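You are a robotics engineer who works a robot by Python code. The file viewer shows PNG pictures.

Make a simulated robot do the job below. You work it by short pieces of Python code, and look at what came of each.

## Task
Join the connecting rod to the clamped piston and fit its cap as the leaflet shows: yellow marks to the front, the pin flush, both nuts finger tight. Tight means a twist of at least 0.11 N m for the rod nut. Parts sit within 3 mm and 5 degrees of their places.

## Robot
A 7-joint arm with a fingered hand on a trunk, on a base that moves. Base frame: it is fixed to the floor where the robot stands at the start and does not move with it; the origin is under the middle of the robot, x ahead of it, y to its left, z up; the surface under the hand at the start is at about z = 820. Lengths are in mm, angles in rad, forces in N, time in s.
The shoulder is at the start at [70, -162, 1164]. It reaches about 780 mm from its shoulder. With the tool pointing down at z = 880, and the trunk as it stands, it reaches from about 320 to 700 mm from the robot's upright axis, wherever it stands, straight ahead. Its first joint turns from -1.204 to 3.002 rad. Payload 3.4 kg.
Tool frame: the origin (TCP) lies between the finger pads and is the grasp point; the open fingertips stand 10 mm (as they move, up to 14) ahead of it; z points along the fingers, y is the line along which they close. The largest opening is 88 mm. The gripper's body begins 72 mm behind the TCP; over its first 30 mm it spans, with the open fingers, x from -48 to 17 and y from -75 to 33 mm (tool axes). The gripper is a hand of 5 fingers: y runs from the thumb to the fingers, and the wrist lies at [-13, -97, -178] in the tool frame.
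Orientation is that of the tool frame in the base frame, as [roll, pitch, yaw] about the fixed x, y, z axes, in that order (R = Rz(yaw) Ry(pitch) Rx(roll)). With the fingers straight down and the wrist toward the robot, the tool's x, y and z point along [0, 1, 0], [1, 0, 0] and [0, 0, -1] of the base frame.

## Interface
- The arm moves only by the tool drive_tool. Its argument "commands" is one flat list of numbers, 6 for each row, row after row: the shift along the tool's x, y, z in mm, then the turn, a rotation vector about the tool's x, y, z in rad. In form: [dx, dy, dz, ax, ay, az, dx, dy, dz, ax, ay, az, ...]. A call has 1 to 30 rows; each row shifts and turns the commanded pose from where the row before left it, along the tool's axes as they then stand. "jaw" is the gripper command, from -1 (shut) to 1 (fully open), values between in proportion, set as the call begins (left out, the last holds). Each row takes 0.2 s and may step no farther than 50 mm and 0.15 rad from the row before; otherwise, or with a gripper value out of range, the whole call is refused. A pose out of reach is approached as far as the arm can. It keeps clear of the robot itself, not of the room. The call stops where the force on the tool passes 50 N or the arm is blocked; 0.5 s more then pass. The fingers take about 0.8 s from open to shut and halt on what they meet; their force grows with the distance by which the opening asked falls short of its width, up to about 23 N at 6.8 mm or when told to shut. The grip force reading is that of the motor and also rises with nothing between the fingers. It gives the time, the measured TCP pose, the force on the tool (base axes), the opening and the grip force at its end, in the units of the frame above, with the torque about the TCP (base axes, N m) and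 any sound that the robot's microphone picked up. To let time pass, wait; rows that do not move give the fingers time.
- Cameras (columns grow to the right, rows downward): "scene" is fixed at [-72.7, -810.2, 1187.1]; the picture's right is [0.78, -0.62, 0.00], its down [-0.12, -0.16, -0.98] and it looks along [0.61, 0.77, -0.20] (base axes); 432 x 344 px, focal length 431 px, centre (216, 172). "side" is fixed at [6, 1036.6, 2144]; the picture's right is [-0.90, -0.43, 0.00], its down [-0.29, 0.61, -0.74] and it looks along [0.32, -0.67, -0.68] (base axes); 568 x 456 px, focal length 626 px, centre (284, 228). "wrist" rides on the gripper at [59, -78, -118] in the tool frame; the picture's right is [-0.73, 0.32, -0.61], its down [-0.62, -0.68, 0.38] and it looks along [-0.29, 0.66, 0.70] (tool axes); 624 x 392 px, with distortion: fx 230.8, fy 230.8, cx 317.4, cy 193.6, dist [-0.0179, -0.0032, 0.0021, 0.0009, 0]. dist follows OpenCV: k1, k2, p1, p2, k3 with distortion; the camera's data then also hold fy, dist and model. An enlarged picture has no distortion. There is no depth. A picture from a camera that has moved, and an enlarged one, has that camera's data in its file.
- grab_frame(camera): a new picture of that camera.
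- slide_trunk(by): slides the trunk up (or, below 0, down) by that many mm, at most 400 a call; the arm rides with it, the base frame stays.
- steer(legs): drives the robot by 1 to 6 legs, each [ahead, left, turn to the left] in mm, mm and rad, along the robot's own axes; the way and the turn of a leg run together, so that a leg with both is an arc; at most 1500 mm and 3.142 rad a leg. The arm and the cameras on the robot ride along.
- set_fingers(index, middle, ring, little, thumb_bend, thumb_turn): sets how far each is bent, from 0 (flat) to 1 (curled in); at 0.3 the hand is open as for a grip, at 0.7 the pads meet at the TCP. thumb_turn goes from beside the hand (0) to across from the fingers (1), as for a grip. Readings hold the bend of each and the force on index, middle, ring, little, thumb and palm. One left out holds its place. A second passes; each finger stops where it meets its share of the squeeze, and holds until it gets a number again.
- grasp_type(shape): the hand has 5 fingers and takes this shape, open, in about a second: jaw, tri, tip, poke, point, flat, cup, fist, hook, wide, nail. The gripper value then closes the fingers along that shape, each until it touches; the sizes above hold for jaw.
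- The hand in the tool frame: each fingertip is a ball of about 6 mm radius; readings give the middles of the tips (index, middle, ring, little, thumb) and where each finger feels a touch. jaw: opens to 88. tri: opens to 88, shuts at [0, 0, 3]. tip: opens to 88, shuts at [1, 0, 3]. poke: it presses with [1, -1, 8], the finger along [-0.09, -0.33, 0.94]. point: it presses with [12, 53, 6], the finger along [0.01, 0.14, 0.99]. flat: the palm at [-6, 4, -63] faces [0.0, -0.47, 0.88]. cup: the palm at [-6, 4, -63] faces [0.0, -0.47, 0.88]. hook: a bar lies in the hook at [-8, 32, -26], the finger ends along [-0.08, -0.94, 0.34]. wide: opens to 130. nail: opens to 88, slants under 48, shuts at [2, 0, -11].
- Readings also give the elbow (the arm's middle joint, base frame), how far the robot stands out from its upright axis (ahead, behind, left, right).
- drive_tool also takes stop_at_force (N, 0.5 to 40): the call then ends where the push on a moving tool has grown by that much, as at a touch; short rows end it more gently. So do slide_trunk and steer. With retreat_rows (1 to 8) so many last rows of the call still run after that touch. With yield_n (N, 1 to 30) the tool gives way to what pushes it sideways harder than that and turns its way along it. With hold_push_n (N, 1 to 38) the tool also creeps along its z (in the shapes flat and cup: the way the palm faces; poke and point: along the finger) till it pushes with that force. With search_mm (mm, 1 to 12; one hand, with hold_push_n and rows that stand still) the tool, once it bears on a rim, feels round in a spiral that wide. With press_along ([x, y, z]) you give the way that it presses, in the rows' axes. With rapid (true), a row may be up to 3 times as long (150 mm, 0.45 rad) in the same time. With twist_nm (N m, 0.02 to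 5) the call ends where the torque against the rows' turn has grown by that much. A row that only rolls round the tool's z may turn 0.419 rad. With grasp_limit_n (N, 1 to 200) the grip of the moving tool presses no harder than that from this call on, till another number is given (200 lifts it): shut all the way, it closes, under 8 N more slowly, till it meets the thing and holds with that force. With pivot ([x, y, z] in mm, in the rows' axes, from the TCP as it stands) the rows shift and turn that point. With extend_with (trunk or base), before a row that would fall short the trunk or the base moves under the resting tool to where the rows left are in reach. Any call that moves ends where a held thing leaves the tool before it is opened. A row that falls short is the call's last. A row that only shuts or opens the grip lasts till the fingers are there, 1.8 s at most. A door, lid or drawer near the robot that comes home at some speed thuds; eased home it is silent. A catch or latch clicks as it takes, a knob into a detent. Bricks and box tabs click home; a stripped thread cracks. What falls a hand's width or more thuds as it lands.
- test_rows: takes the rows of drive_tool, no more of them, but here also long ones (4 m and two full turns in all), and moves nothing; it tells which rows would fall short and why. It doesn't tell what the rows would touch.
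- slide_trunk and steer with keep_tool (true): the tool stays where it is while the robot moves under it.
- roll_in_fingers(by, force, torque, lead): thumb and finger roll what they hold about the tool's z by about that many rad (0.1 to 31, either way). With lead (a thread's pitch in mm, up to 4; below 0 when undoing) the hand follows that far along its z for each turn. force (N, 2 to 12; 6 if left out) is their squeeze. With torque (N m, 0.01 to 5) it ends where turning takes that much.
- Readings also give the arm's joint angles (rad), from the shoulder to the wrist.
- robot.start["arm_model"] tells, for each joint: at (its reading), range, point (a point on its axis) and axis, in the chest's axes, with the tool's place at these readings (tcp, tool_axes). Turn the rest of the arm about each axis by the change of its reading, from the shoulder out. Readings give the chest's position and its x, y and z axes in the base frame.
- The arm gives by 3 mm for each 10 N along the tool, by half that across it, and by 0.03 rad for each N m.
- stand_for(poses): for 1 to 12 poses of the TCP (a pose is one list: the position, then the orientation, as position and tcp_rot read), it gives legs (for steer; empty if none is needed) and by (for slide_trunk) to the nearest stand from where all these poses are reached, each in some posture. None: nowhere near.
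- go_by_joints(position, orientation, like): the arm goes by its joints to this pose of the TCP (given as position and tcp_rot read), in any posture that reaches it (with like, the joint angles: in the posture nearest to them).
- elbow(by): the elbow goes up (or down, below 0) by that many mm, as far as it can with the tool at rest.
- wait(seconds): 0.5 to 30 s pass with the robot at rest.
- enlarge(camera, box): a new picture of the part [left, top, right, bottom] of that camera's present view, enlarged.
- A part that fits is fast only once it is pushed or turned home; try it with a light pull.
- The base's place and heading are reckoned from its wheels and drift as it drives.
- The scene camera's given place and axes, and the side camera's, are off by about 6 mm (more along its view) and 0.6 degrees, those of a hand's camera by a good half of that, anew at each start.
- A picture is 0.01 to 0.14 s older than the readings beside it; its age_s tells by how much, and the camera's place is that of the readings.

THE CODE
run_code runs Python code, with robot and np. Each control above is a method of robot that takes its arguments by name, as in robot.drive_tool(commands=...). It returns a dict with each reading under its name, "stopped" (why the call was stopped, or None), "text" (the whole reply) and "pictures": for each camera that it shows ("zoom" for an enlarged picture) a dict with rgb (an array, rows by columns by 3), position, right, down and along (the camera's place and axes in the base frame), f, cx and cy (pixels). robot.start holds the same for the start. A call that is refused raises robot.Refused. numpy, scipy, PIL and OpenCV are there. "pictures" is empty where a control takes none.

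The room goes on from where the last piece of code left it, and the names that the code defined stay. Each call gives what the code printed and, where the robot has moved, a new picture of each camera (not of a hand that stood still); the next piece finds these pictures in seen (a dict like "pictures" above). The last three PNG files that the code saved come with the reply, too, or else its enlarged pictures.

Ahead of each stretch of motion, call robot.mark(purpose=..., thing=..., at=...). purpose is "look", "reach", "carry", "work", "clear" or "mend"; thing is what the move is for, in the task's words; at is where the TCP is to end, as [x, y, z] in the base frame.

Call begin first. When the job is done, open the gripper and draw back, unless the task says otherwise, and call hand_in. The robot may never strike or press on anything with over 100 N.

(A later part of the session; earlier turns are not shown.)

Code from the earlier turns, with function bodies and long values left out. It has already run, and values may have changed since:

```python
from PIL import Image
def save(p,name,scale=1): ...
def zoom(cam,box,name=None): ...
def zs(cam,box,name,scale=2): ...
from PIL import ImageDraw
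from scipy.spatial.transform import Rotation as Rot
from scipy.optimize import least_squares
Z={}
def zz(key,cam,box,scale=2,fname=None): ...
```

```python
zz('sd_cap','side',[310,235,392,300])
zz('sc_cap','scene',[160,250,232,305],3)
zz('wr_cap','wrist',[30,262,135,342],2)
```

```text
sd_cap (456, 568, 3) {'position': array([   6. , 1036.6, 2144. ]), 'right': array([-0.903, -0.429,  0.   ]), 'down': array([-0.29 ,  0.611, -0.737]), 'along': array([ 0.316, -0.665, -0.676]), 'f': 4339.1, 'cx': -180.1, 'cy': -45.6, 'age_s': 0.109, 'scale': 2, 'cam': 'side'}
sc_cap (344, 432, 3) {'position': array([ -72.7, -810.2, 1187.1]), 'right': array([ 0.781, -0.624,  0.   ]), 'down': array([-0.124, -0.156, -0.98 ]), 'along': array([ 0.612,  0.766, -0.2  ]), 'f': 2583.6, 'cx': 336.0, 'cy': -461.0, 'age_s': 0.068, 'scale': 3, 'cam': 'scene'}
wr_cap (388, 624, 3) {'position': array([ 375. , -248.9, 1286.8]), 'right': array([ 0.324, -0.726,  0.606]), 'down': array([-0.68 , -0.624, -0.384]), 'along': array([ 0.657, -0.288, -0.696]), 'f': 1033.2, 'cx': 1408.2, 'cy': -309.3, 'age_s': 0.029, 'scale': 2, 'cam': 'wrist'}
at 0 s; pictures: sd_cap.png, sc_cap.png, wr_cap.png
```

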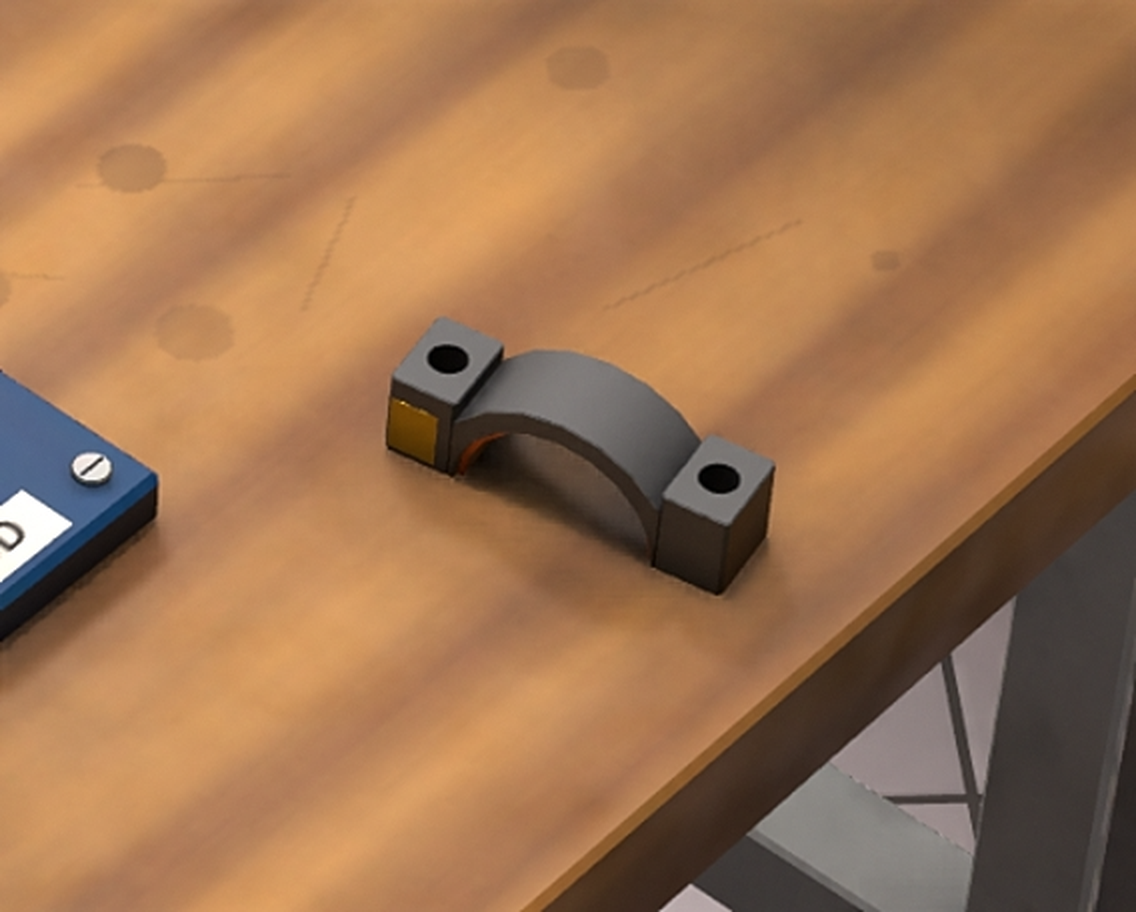

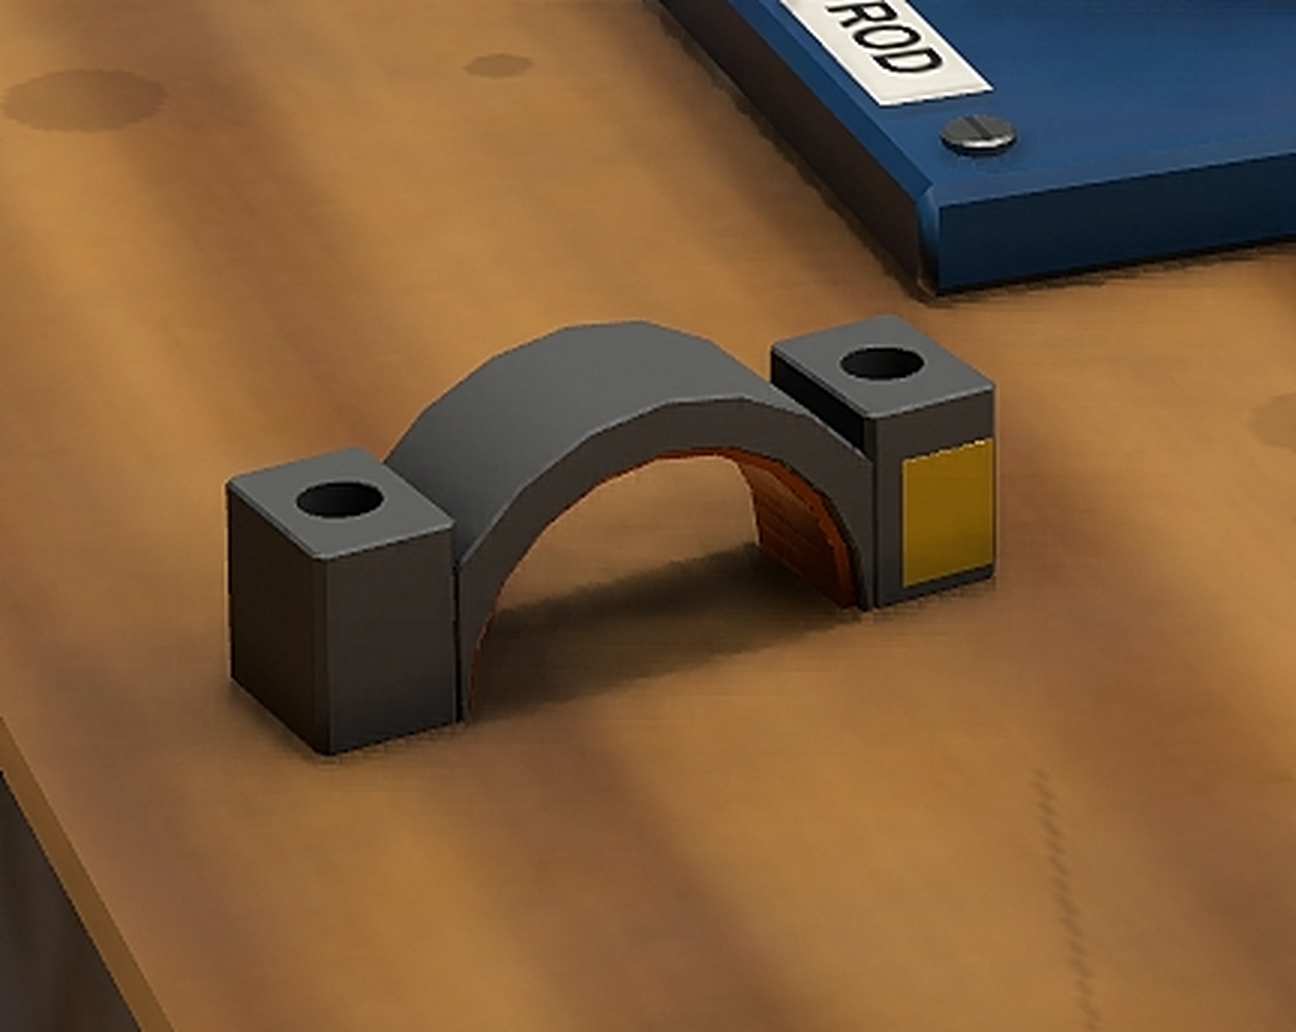

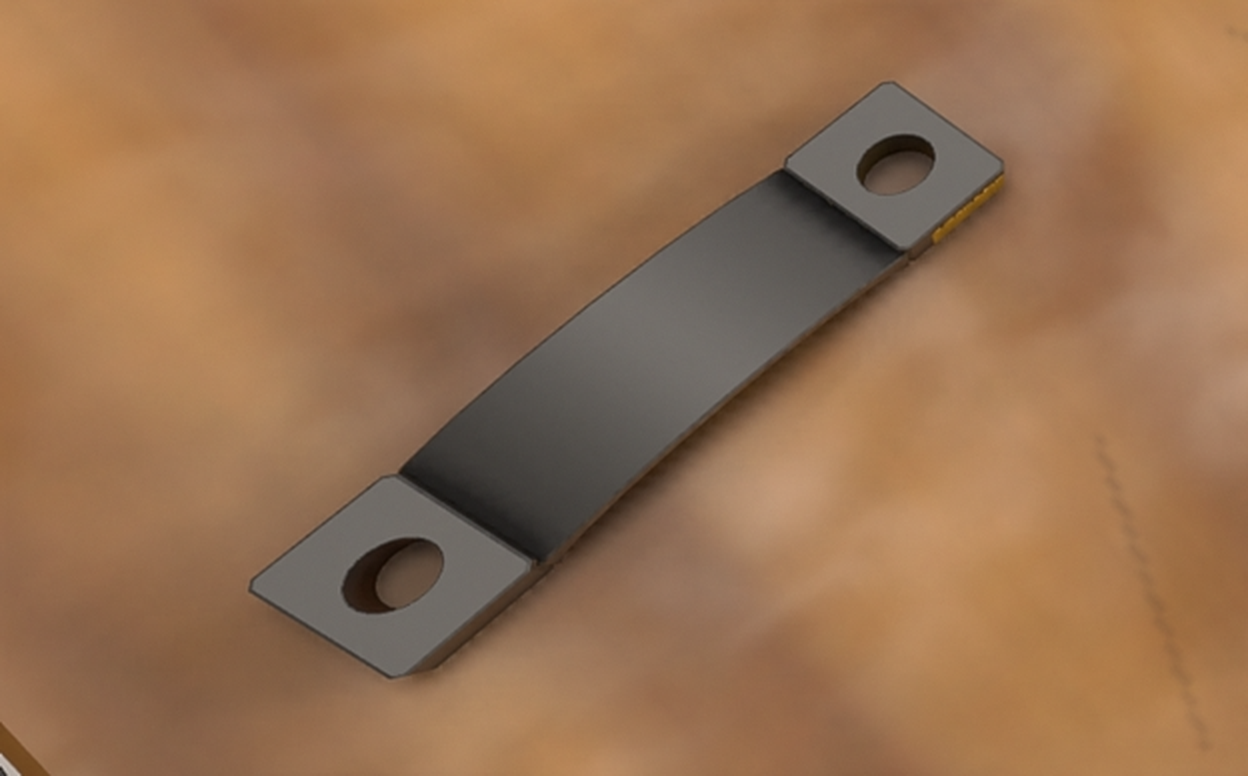

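```python
zz('sd_rod','side',[205,285,290,345])
zz('sc_rod','scene',[152,195,238,250],3)
zz('wr_rod','wrist',[0,55,104,135],2)
```

```text
sd_rod (456, 568, 3) {'position': array([   6. , 1036.6, 2144. ]), 'right': array([-0.903, -0.429,  0.   ]), 'down': array([-0.29 ,  0.611, -0.737]), 'along': array([ 0.316, -0.665, -0.676]), 'f': 4186.0, 'cx': 527.9, 'cy': -353.4, 'age_s': 0.109, 'scale': 2, 'cam': 'side'}
sc_rod (344, 432, 3) {'position': array([ -72.7, -810.2, 1187.1]), 'right': array([ 0.781, -0.624,  0.   ]), 'down': array([-0.124, -0.156, -0.98 ]), 'along': array([ 0.612,  0.766, -0.2  ]), 'f': 2163.0, 'cx': 321.5, 'cy': -81.7, 'age_s': 0.068, 'scale': 3, 'cam': 'scene'}
wr_rod (388, 624, 3) {'position': array([ 375. , -248.9, 1286.8]), 'right': array([ 0.324, -0.726,  0.606]), 'down': array([-0.68 , -0.624, -0.384]), 'along': array([ 0.657, -0.288, -0.696]), 'f': 987.2, 'cx': 1505.9, 'cy': 646.9, 'age_s': 0.029, 'scale': 2, 'cam': 'wrist'}
at 0 s; pictures: sd_rod.png, sc_rod.png, wr_rod.png
```

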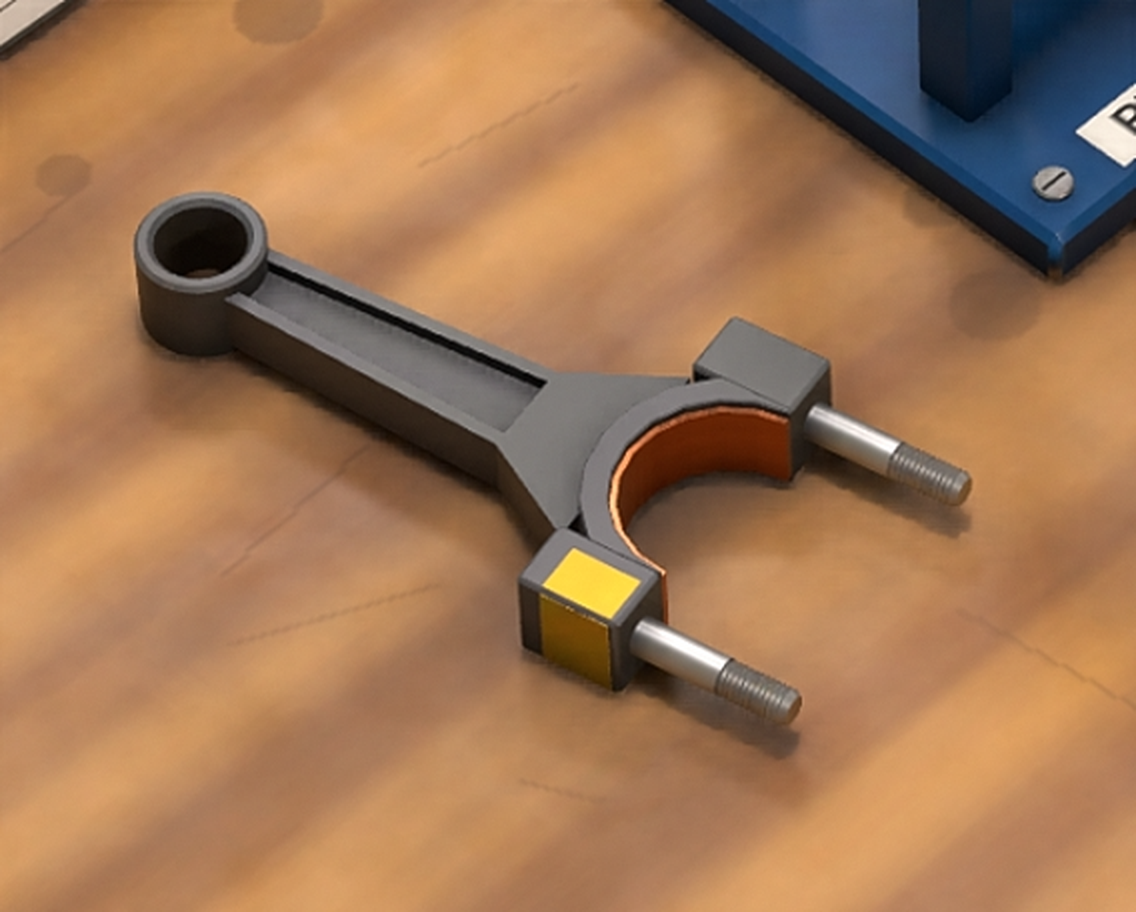

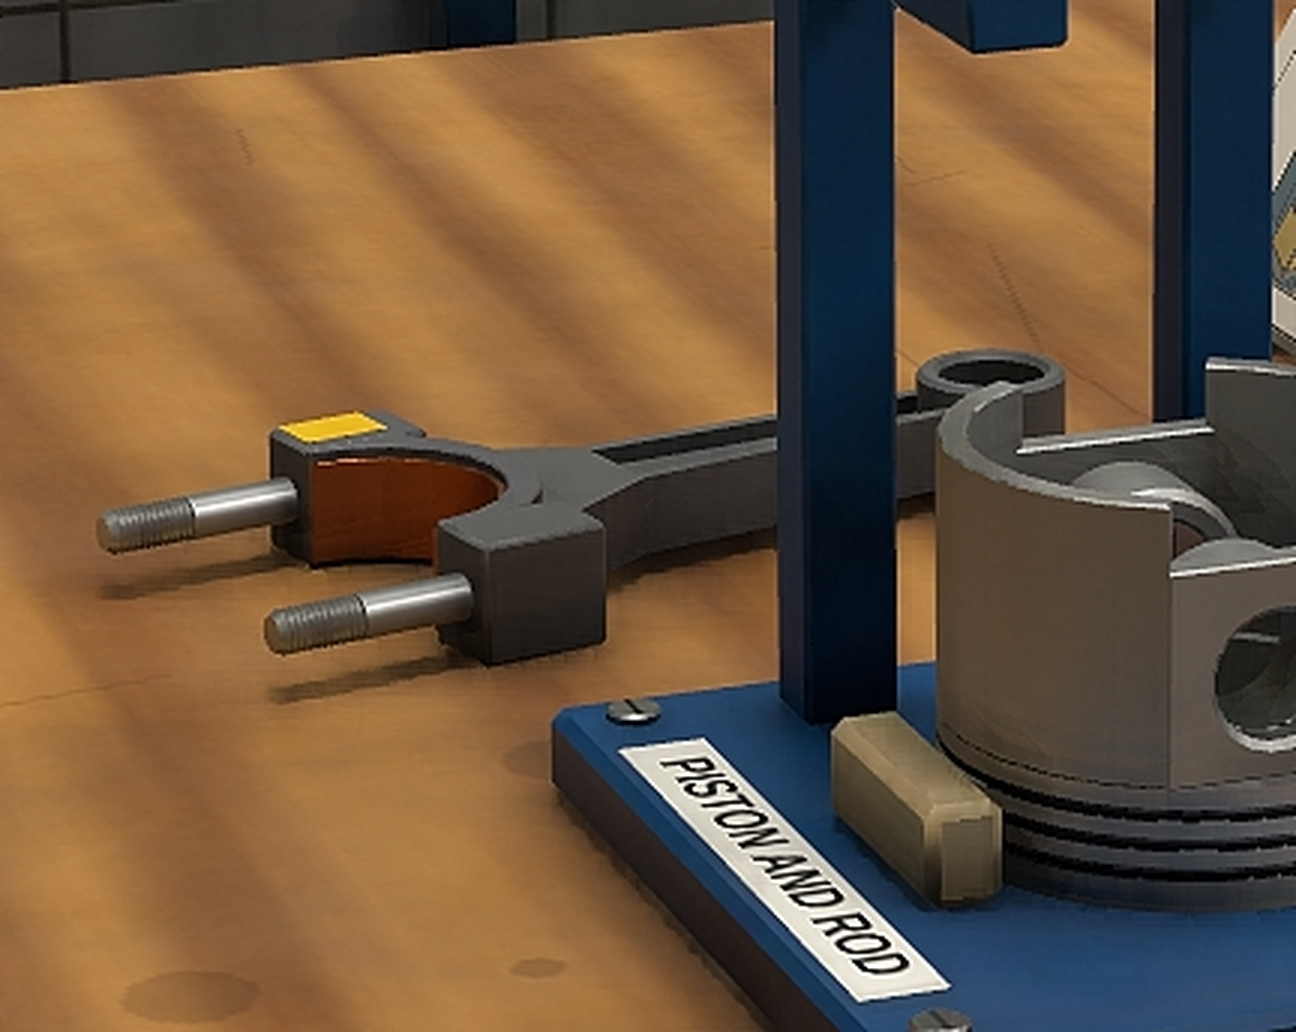

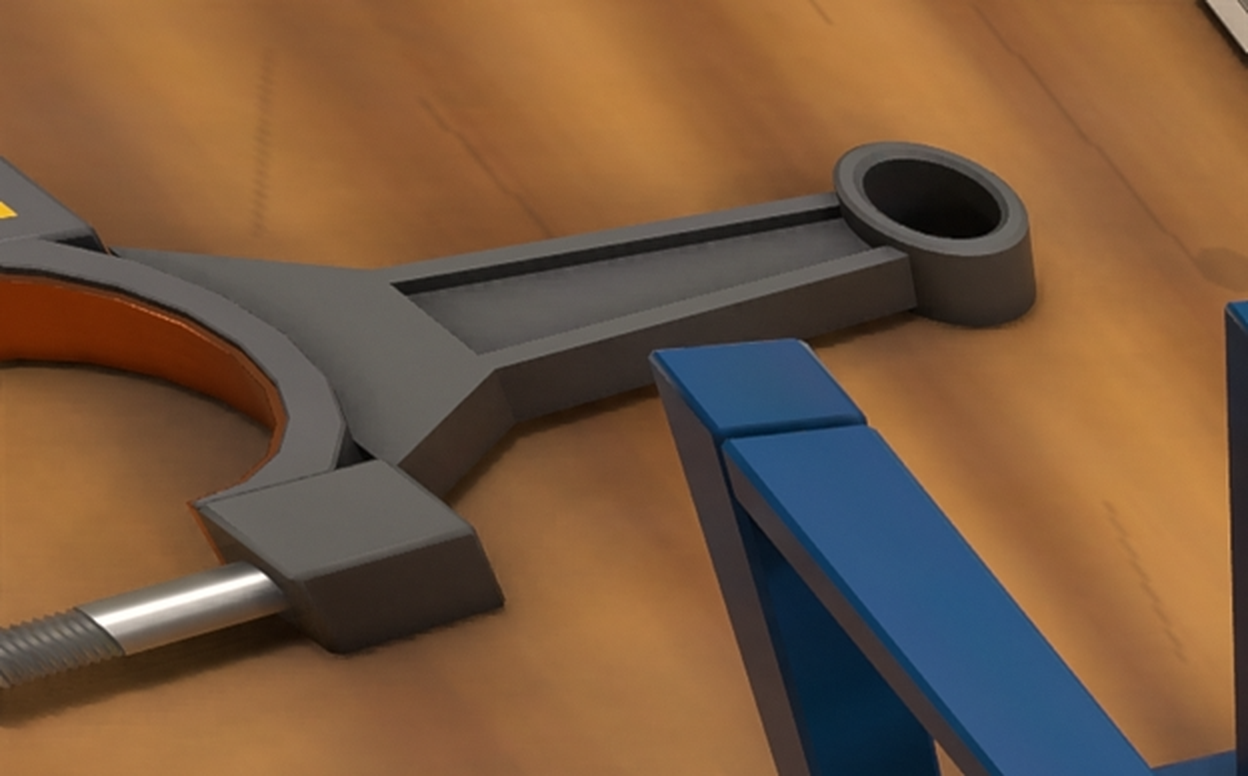

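```python
def Rof(rpy): return Rot.from_euler('xyz',rpy).as_matrix()
S0=robot.start
cur={'position':np.array(S0['position']),'tcp_rot':np.array(S0['tcp_rot'])}
for k in Z: Z[k]['tcp']=(np.array(S0['position']),Rof(S0['tcp_rot'])); Z[k]['pose']='p0'
CAL={'scene':np.zeros(6),'side':np.zeros(6),'wrist':np.zeros(6)}
def campose(p,cal=None):
    cal=CAL if cal is None else cal
    Rc=np.array([p['right'],p['down'],p['along']]).T
    U,_,Vt=np.linalg.svd(Rc); Rc=U@Vt
    c=cal[p['cam']]
    return np.array(p['position'])+Rc@c[:3], Rc@Rot.from_rotvec(c[3:]).as_matrix()
def proj(key,X,cal=None):
    p=Z[key] if isinstance(key,str) else key
    C,Rc=campose(p,cal)
    q=(np.atleast_2d(X)-C)@Rc
    uv=np.stack([p['f']*q[:,0]/q[:,2]+p['cx'],p['f']*q[:,1]/q[:,2]+p['cy']],1)*p['scale']
    return uv if np.ndim(X)==2 else uv[0]
def ray(key,uv,cal=None):
    p=Z[key]; C,Rc=campose(p,cal)
    d=Rc@np.array([(uv[0]/p['scale']-p['cx'])/p['f'],(uv[1]/p['scale']-p['cy'])/p['f'],1])
    return C,d/np.linalg.norm(d)
def tri(obs,cal=None):
    A=np.zeros((3,3));b=np.zeros(3)
    for k,uv in obs.items():
        C,d=ray(k,uv,cal);M=np.eye(3)-np.outer(d,d);A+=M;b+=M@C
    X=np.linalg.solve(A,b)
    e=[np.linalg.norm(np.cross(X-ray(k,uv,cal)[0],ray(k,uv,cal)[1])) for k,uv in obs.items()]
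    return X,np.array(e)
def onplane(key,uv,n,d0):
    C,d=ray(key,uv);n=np.array(n,float);return C+d*(d0-C@n)/(d@n)
def onz(key,uv,z): return onplane(key,uv,[0,0,1],z)
OBS={
'FL':{'sd_fix':(528,799),'sc_fix':(276,675),'wr_fix':(306,379),'sd_rod':(1052,183),'sc_rod':(634,710)},
'FR':{'sd_fix':(880,518),'sc_fix':(487,889),'wr_fix':(571,693),'sd_cap':(91,467),'sc_cap':(978,132)},
'BL':{'sd_fix':(207,570),'wr_fix':(685,289)},
'BR':{'sc_fix':(1007,812),'wr_fix':(889,545)},
'T1':{'sd_tray':(398,735),'sc_tray':(126,326),'wr_tray':(371,189),'sd_fix':(622,66)},
'T2':{'sd_tray':(142,573),'wr_tray':(550,73)},
'T3':{'sd_tray':(999,301),'sc_tray':(785,765),'wr_tray':(763,690)},
'T4':{'sd_tray':(744,155),'sc_tray':(1143,689),'wr_tray':(903,532)},
'N1':{'sd_tray':(653,324),'sc_tray':(701,478),'wr_tray':(730,421)},
'N2':{'sd_tray':(778,227),'sc_tray':(880,576),'wr_tray':(818,525)},
'CY':{'sd_cap':(448,358),'sc_cap':(882,363),'wr_cap':(896,164)},
'CN':{'sd_cap':(718,478),'sc_cap':(339,499),'wr_cap':(393,575)},
'EYE':{'sd_rod':(201,238),'sc_rod':(990,372),'wr_rod':(932,197)},
'SY':{'sd_rod':(793,708),'sc_rod':(104,533)},
'SN':{'sd_rod':(962,490),'sc_rod':(272,633)},
'AF1':{'sd_fix':(692,206),'sc_fix':(507,173),'wr_fix':(535,357)},
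'AF2':{'sd_fix':(651,179),'sc_fix':(573,167),'wr_fix':(597,340)},
'AB1':{'sd_fix':(508,88),'sc_fix':(788,148),'wr_fix':(777,296)},
'AB2':{'sd_fix':(469,62),'sc_fix':(850,143),'wr_fix':(822,284)},
}
for n,o in OBS.items(): print(n,*tri(o))
def bundle(OBS,level=()):
    names=list(OBS); X0=np.array([tri(OBS[n])[0] for n in names])
    cams=['scene','side','wrist']
    def unpack(x): return {c:x[6*i:6*i+6] for i,c in enumerate(cams)}, x[18:].reshape(-1,3)
    def res(x):
        cal,X=unpack(x); r=[]
        for c in cams:
            s=0.55 if c=='wrist' else 1
            r+=list(cal[c][:3]/(np.array([4,4,8])*s))+list(cal[c][3:]/(0.007*s))
        for n,P in zip(names,X):
            for k,uv in OBS[n].items(): r+=list((proj(k,P,cal)-uv)/1.5)
        for grp in level:
            zs_=np.array([X[names.index(g),2] for g in grp]); r+=list((zs_-zs_.mean())/0.1)
        return np.array(r)
    s=least_squares(res,np.r_[np.concatenate([CAL[c] for c in cams]),X0.ravel()],x_scale=np.r_[np.tile([1,1,1,.001,.001,.001],3),np.ones(X0.size)])
    cal,X=unpack(s.x); print('rms',np.sqrt(np.mean(s.fun**2)))
    return cal,dict(zip(names,X))
LEV=[('FL','FR','BL','BR'),('T1','T2','T3','T4'),('CY','CN'),('N1','N2'),('AF1','AF2','AB1','AB2')]
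cal,P=bundle(OBS,LEV); CAL.update(cal); print(CAL)
for n,o in OBS.items(): print(n,P[n],tri(o)[1])
```

```text
FL [502.609  -8.986 830.392] [0.25  2.602 4.788 0.437 2.367]
FR [ 460.311 -140.774  830.979] [0.553 2.147 5.16  0.58  2.293]
BL [617.869 -47.842 828.37 ] [1.321 1.321]
BR [ 572.585 -179.127  833.015] [2.97 2.97]
T1 [ 600.899 -277.962  829.088] [1.449 1.435 3.404 1.359]
T2 [ 667.39  -300.834  826.869] [1.632 1.632]
T3 [ 547.094 -447.366  829.727] [2.591 0.493 2.638]
T4 [ 611.83  -468.326  829.673] [2.526 0.564 2.019]
N1 [ 600.933 -396.939  842.582] [2.368 0.555 2.57 ]
N2 [ 590.618 -435.511  842.746] [2.635 0.474 2.544]
CY [ 403.454 -197.661  837.14 ] [1.468 3.493 4.435]
CN [ 339.764 -189.421  836.741] [1.286 4.036 4.742]
EYE [651.995  84.474 836.115] [0.42  3.241 3.071]
SY [490.129 134.693 826.669] [1.466 1.466]
SN [484.14   71.175 826.773] [1.33 1.33]
AF1 [ 499.813 -100.516  967.016] [1.486 4.049 4.64 ]
AF2 [ 513.64  -105.054  967.231] [1.635 3.667 4.443]
AB1 [ 560.696 -120.375  967.338] [1.64  3.328 3.933]
AB2 [ 574.291 -124.929  967.446] [1.621 3.    3.677]
rms 0.39428304868055947
{'scene': array([4.096, 4.939, 3.241, 0.006, 0.   , 0.003]), 'side': array([ 1.488, -1.681, -0.092,  0.001, -0.   , -0.002]), 'wrist': array([-0.486, -0.802, -6.44 , -0.004,  0.004,  0.001])}
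FL [503.088 -11.62  833.225] [0.211 0.115 0.162 0.139 0.161]
FR [ 460.602 -143.416  833.272] [0.187 0.144 0.415 0.136 0.179]
BL [615.69  -47.987 833.26 ] [0.106 0.106]
BR [ 573.135 -179.648  833.249] [0.151 0.151]
T1 [ 600.908 -280.191  831.098] [0.096 0.08  0.049 0.054]
T2 [ 665.69  -301.104  831.096] [0.116 0.116]
T3 [ 546.29  -449.952  831.111] [0.079 0.036 0.079]
T4 [ 611.198 -470.912  831.079] [0.112 0.043 0.131]
N1 [ 600.523 -399.456  843.817] [0.138 0.114 0.205]
N2 [ 590.117 -438.073  843.849] [0.156 0.098 0.235]
CY [ 403.06  -199.368  839.849] [0.049 0.045 0.061]
CN [ 339.443 -191.063  839.862] [0.044 0.013 0.045]
EYE [651.936  82.579 839.158] [0.215 0.144 0.087]
SY [491.749 130.592 828.856] [0.091 0.091]
SN [485.691  66.989 828.831] [0.02 0.02]
AF1 [ 499.922 -101.989  969.228] [0.125 0.303 0.322]
AF2 [ 513.812 -106.503  969.24 ] [0.289 0.09  0.241]
AB1 [ 561.08  -121.738  969.228] [0.354 0.264 0.503]
AB2 [ 574.745 -126.339  969.228] [0.158 0.274 0.378]
at 0 s; pictures: none, as the robot has not moved
```

```python
def zz(key,cam,box,scale=2,pose=None):
    p=dict(zoom(cam,box)); p['scale']=scale; p['cam']=cam; Z[key]=p
    p['tcp']=(np.array(cur['position']),Rof(cur['tcp_rot'])); p['pose']=pose
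    save(p,key+'.png',scale); return p
zz('sd_pis','side',[265,238,315,282],2)
zz('sc_pis','scene',[205,205,257,255],3)
zz('wr_pis','wrist',[85,132,165,200],2)
```

```text
at 0 s; pictures: sd_pis.png, sc_pis.png, wr_pis.png
```

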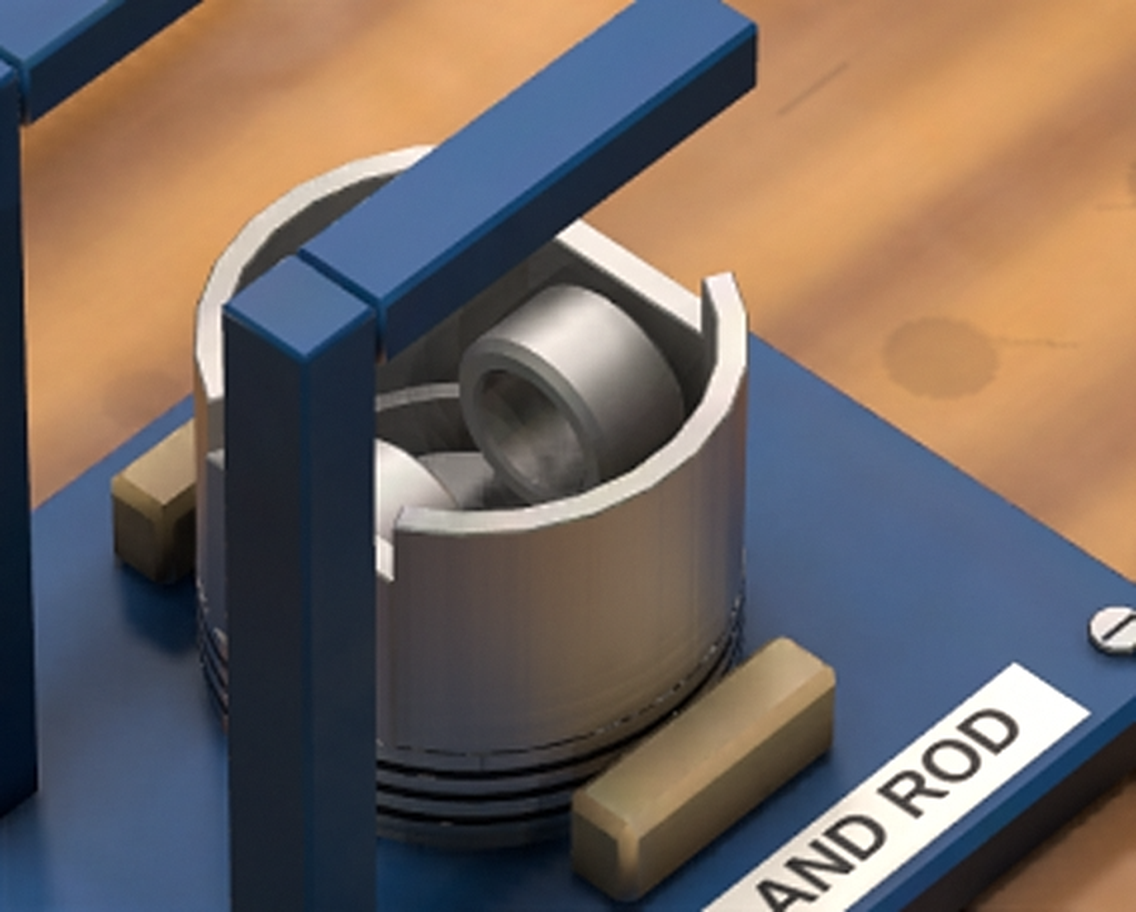

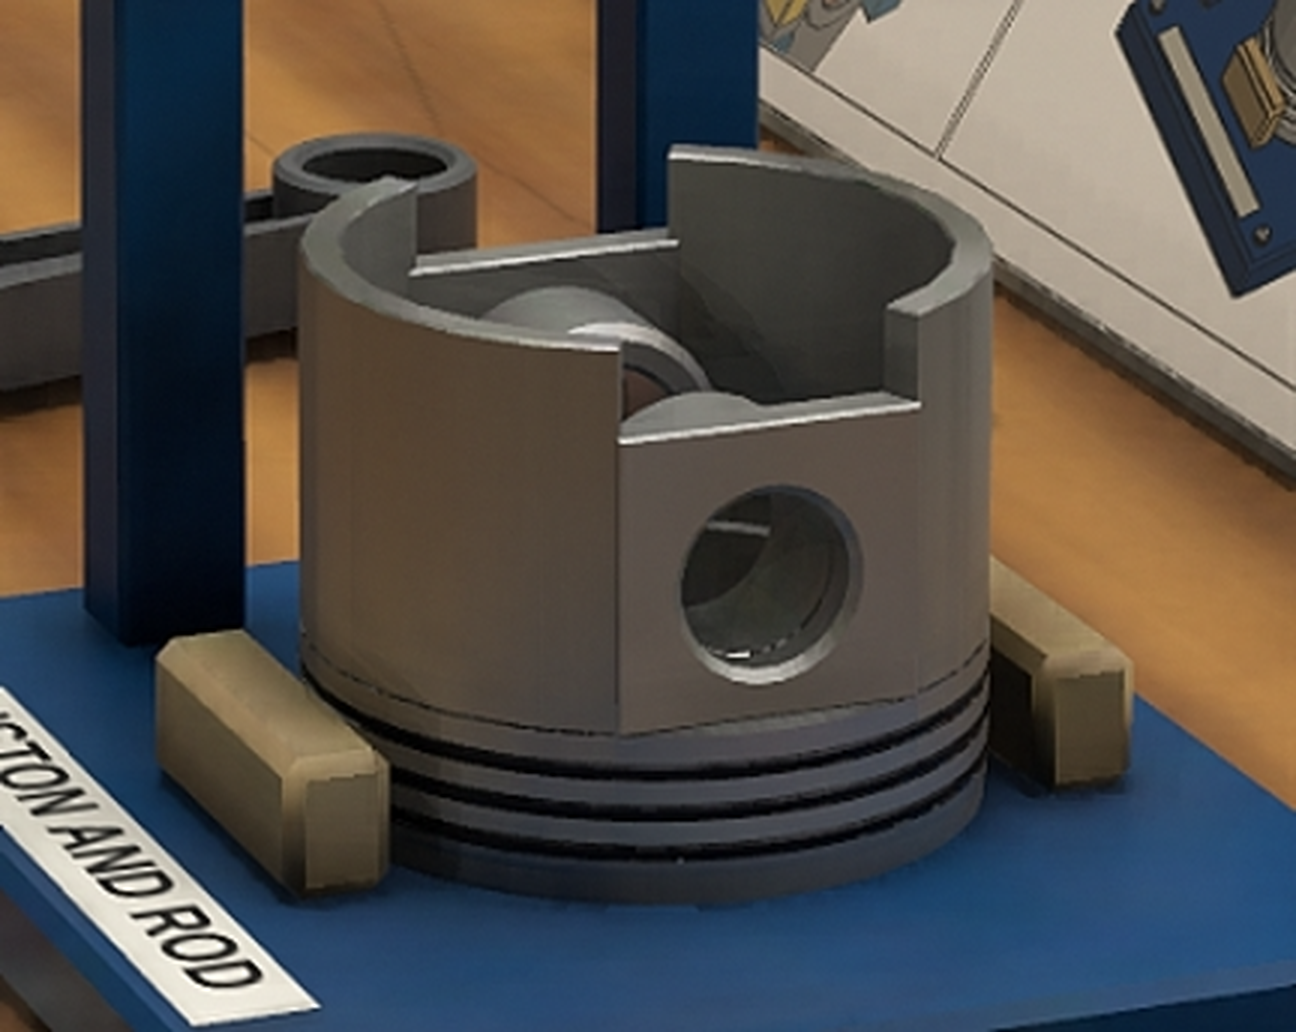

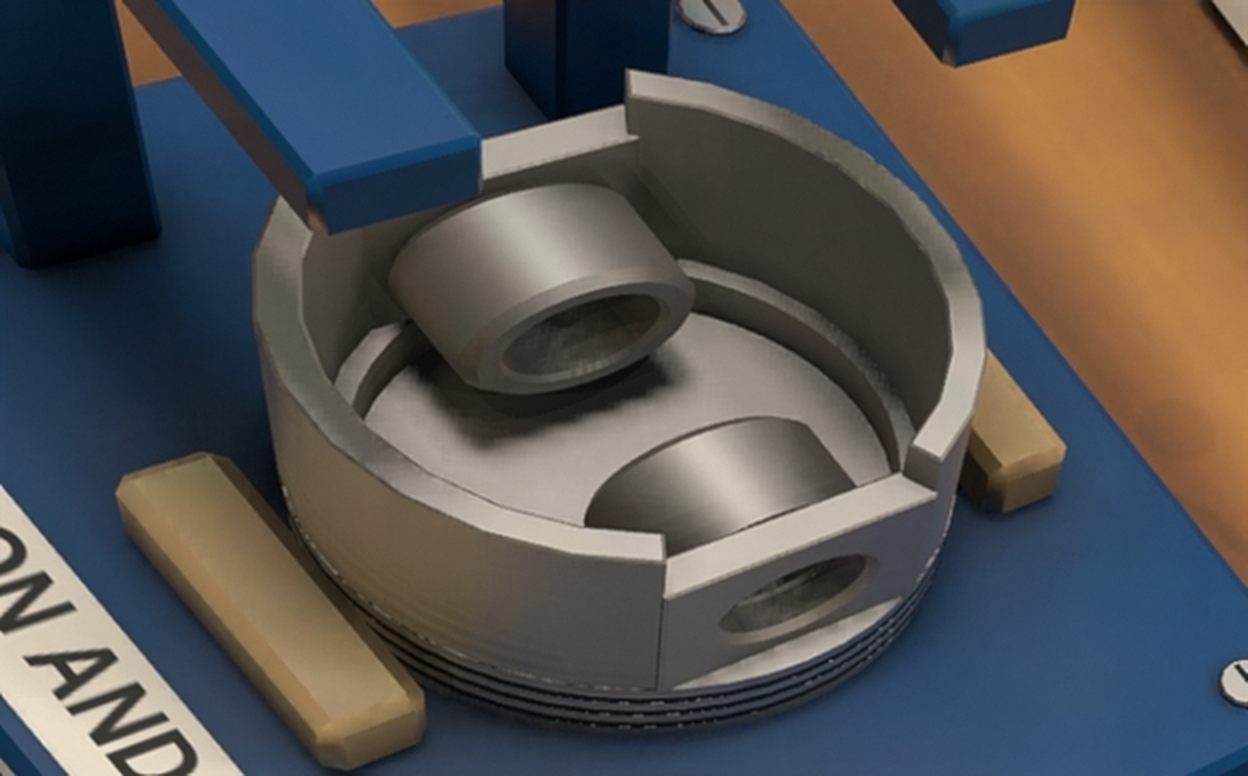

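```python
OBS.update({
'PF':{'sc_pis':(620,350),'wr_pis':(664,558),'sd_pis':(731,272)},
'PB':{'sc_pis':(918,313),'wr_pis':(942,456)},
'PFl':{'sc_pis':(620,443),'wr_pis':(665,598)},
'PBl':{'sc_pis':(920,406),'wr_pis':(937,496)},
'PBL':{'sc_pis':(669,146),'wr_pis':(626,69)},
'BORE':{'sc_pis':(772,584),'wr_pis':(799,594)},
})
cal,P=bundle(OBS,LEV+[('PF','PB','PBL')]); CAL.update(cal)
def setframe():
    global FO,FR_,fyaw
    u=(P['BL']-P['FL'])+(P['BR']-P['FR']); v=(P['FL']-P['FR'])+(P['BL']-P['BR'])
    a1=np.arctan2(u[1],u[0]); a2=np.arctan2(v[1],v[0])-np.pi/2
    fyaw=(a1+a2)/2
    FO=np.mean([P[k] for k in('FL','FR','BL','BR')],0); FO[2]=0
    FR_=Rot.from_euler('z',fyaw).as_matrix()
    print(FO,np.degrees([a1,a2]))
setframe()
def toF(X): return (np.array(X)-FO)@FR_
def frF(x): return np.array(x,float)@FR_.T+FO
for n,o in OBS.items(): print(n,toF(P[n]),tri(o)[1])
def onF(key,uv,ax,val):
    n=FR_[:,ax]; return toF(onplane(key,uv,n,FO@n+val))
vb=toF(P['PF'])[1]
for uv in[(680,590),(863,575),(778,484),(765,684)]: print('bore',onF('sc_pis',uv,1,vb))
uc=(toF(P['PF'])[0]+toF(P['PB'])[0])/2
print('inner R boss',onF('sd_pis',(529,430),0,uc),'inner L boss',onF('wr_pis',(582,334),0,uc))
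```

```text
rms 0.4302459085988672
[538.092 -95.44    0.   ] [-17.861 -17.879]
FL [-59.131  69.227 833.495] [0.185 0.098 0.099 0.155 0.16 ]
FR [-59.095 -69.245 833.545] [0.151 0.123 0.317 0.099 0.168]
BL [ 59.152  69.213 833.53 ] [0.056 0.056]
BR [ 59.073 -69.195 833.523] [0.134 0.134]
T1 [ 116.389 -156.292  831.373] [0.094 0.093 0.004 0.034]
T2 [ 184.438 -156.286  831.37 ] [0.13 0.13]
T3 [ 116.537 -334.593  831.389] [0.097 0.043 0.097]
T4 [ 184.732 -334.599  831.356] [0.113 0.045 0.135]
N1 [ 152.635 -269.892  844.094] [0.116 0.104 0.173]
N2 [ 154.59  -309.829  844.127] [0.141 0.092 0.213]
CY [ -96.688 -140.224  840.145] [0.022 0.017 0.032]
CN [-159.748 -151.878  840.157] [0.1   0.049 0.097]
EYE [ 53.542 204.602 839.413] [0.238 0.094 0.159]
SY [-113.568  201.097  829.123] [0.087 0.087]
SN [-99.806 138.709 829.099] [0.025 0.025]
AF1 [-34.417 -17.776 969.445] [0.23  0.341 0.365]
AF2 [-19.81  -17.796 969.458] [0.188 0.141 0.149]
AB1 [ 29.857 -17.752 969.445] [0.47  0.318 0.647]
AB2 [ 44.275 -17.927 969.445] [0.268 0.304 0.506]
PF [-12.072 -38.485 893.764] [0.209 0.276 0.27 ]
PB [ 22.718 -38.31  893.761] [0.132 0.132]
PFl [-12.307 -39.439 883.778] [0.063 0.063]
PBl [ 22.336 -39.638 883.809] [0.004 0.004]
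PBL [ 22.146  28.617 893.777] [0.108 0.108]
BORE [  5.52  -39.002 865.798] [0.021 0.021]
bore [ -4.878 -38.485 866.278]
bore [ 16.379 -38.485 865.269]
bore [  6.378 -38.485 876.681]
bore [  5.038 -38.485 854.49 ]
inner R boss [  5.323 -17.174 866.448] inner L boss [  5.323   8.191 864.177]
at 0 s; pictures: none, as the robot has not moved
```

```python
zz('sc_hand','scene',[200,0,340,112],3)
zz('sd_hand','side',[315,65,440,165],2)
zz('sc_all','scene',[0,0,432,344],3)
```

```text
at 0 s; pictures: sc_hand.png, sd_hand.png, sc_all.png
```

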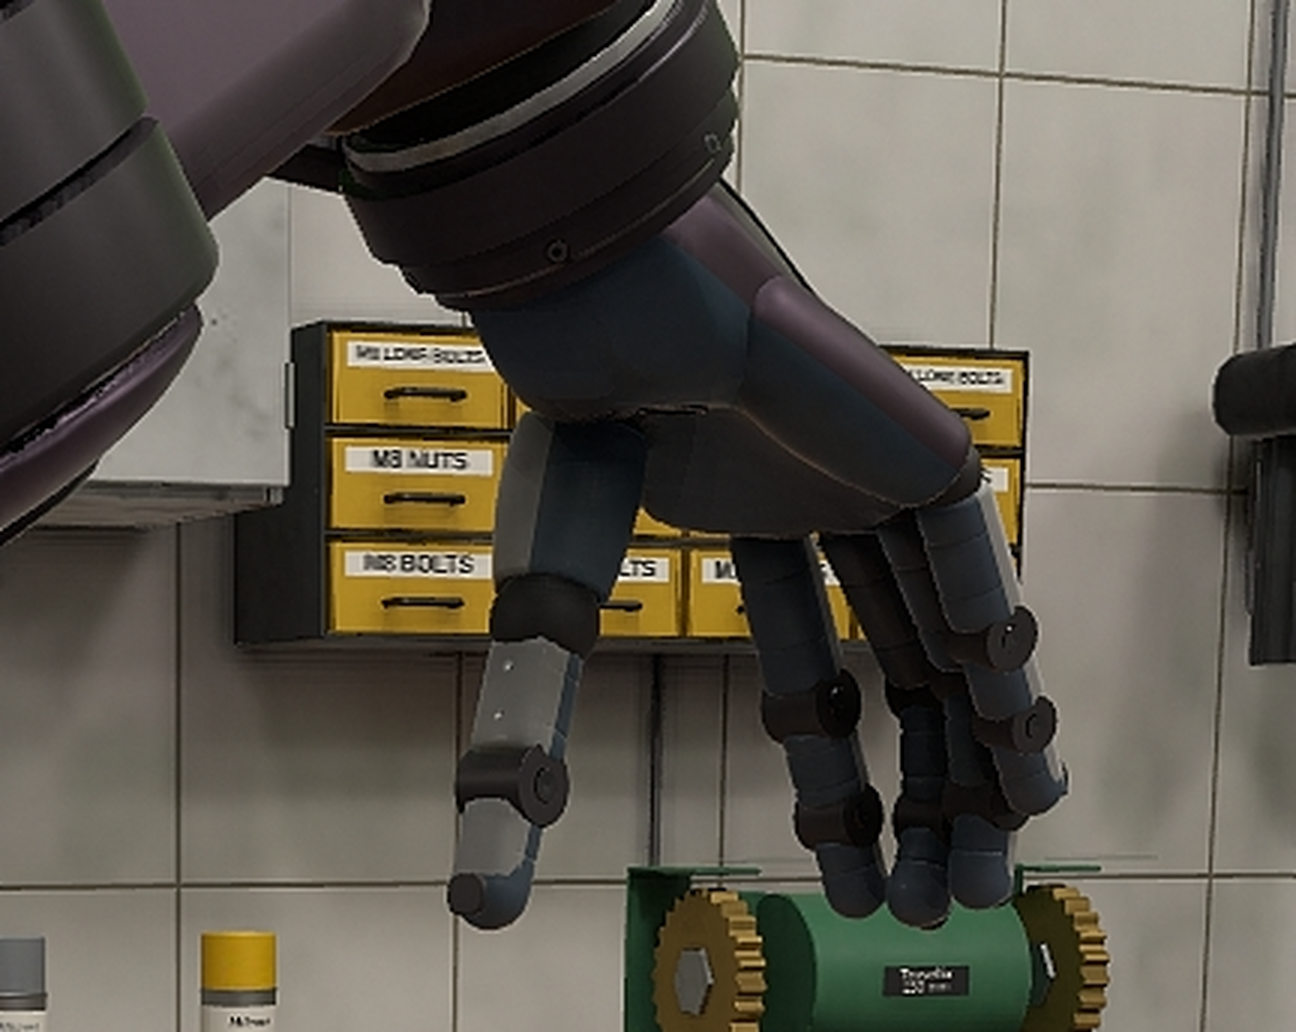

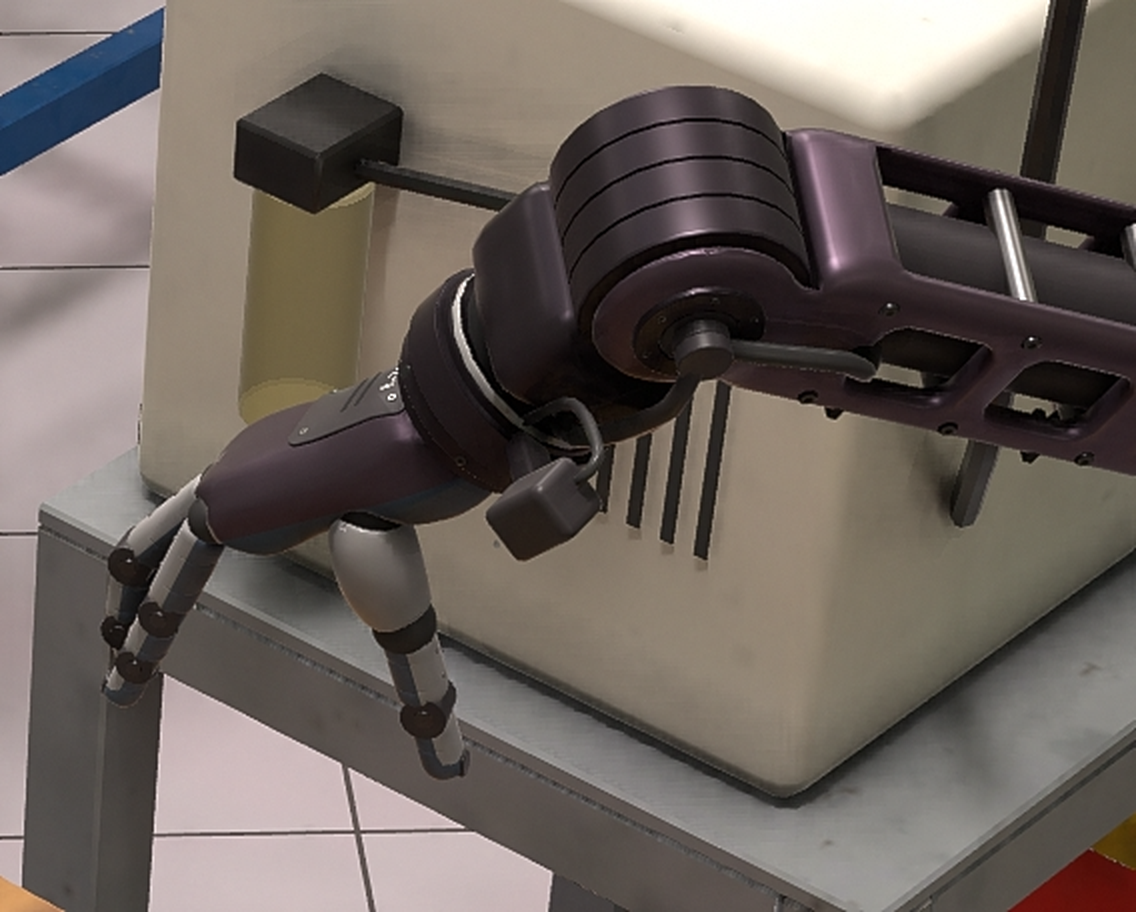

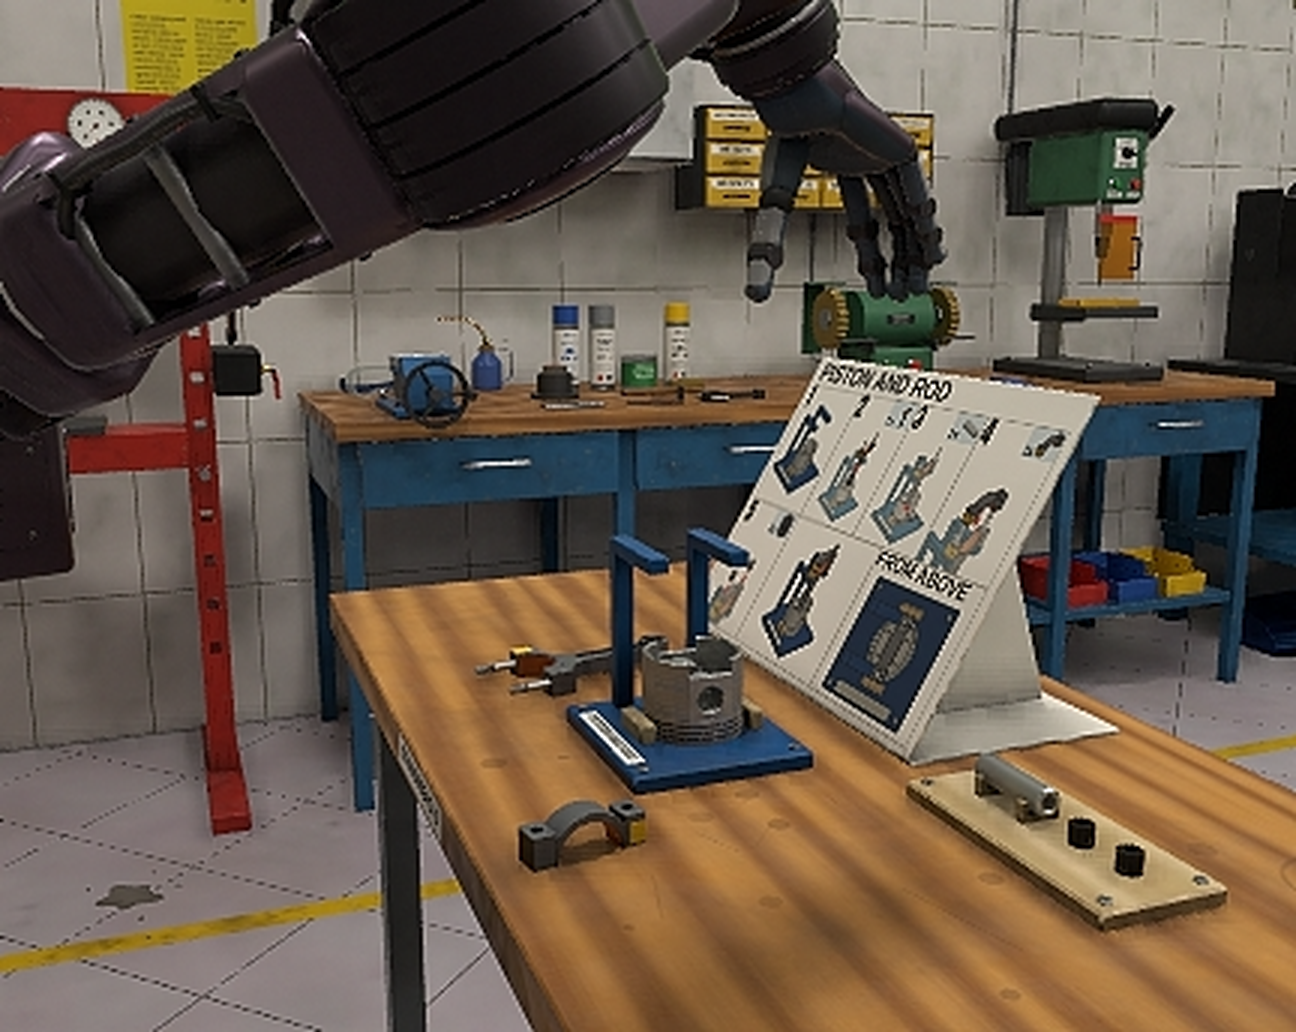

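```python
def circ(c,ax,r,n=40):
    ax=np.array(ax,float);ax/=np.linalg.norm(ax)
    a=np.cross(ax,[0.3,0.5,0.8]);a/=np.linalg.norm(a);b=np.cross(ax,a)
    t=np.linspace(0,2*np.pi,n+1)[:,None]
    return np.array(c)+r*(np.cos(t)*a+np.sin(t)*b)
def box(lo,hi):
    x0,y0,z0=lo;x1,y1,z1=hi
    L=[np.array([[x0,y0,z],[x1,y0,z],[x1,y1,z],[x0,y1,z],[x0,y0,z]],float) for z in(z0,z1)]
    L+=[np.array([[x,y,z0],[x,y,z1]],float) for x in(x0,x1) for y in(y0,y1)]
    return L
def overlay(key,lines,name=None,col=(0,255,0),lines2=(),crop=None):
    p=Z[key]; im=Image.fromarray(np.asarray(p['rgb']).astype(np.uint8)); s=p['scale']
    im=im.resize((im.width*s,im.height*s),Image.LANCZOS); d=ImageDraw.Draw(im)
    for LL,c in((lines,col),(lines2,(255,0,255))):
        for L in LL:
            uv=proj(key,np.array(L,float))-0.5; d.line([tuple(x) for x in uv],fill=c,width=1)
    if crop: im=im.crop(crop)
    im.save(name or 'o_'+key+'.png')
def ball(key,c,r):
    C,_=campose(Z[key]); return circ(c,np.array(c)-C,r)
R0=Rof(S0['tcp_rot']); tips=np.array(S0['position'])+np.array(S0['fingertips'])@R0.T
overlay('sc_hand',[ball('sc_hand',t,6) for t in tips])
overlay('sd_hand',[ball('sd_hand',t,6) for t in tips])
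# arm model
AM=S0['arm_model']; q_at=np.array(AM['at']); QR=np.array(AM['range']); PT=np.array(AM['point']); AX=np.array(AM['axis']); AX/=np.linalg.norm(AX,axis=1)[:,None]
T_at=np.array(AM['tcp']); R_at=np.array(AM['tool_axes']).T
print(R_at)
def fk(q,allp=False):
    R=np.eye(3);t=np.zeros(3);pts=[];axs=[]
    for i in range(7):
        pts.append(R@PT[i]+t);axs.append(R@AX[i])
        Ri=Rot.from_rotvec(AX[i]*(q[i]-q_at[i])).as_matrix()
        t=t+R@(PT[i]-Ri@PT[i]);R=R@Ri
    if allp: return R@T_at+t,R@R_at,np.array(pts),np.array(axs)
    return R@T_at+t,R@R_at
print(fk(np.array(S0['joint angles'])))
print((PT-T_at)@R_at)
for n,uv in dict(tl=(335,594),bl=(622,1020)).items(): print(onz('sc_all',uv,820.5))
```

```text
[[-0.     1.     0.   ]
 [ 1.     0.    -0.003]
 [-0.003  0.    -1.   ]]
(array([ 452.371, -303.199,    6.625]), array([[-0.001,  1.   , -0.   ],
       [ 1.   ,  0.001, -0.004],
       [-0.004, -0.   , -1.   ]]))
[[ 211.059 -382.48     5.848]
 [ 144.559 -382.487    5.861]
 [  55.89  -365.192  -14.752]
 [-143.315 -300.599  -76.102]
 [-117.049 -226.288 -115.772]
 [ -12.56   -96.866 -177.881]
 [ -12.622  -63.774 -133.974]]
[526.672 488.73  820.5  ]
[ 275.825 -359.48   820.5  ]
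at 0 s; pictures: o_sc_hand.png, o_sd_hand.png
```

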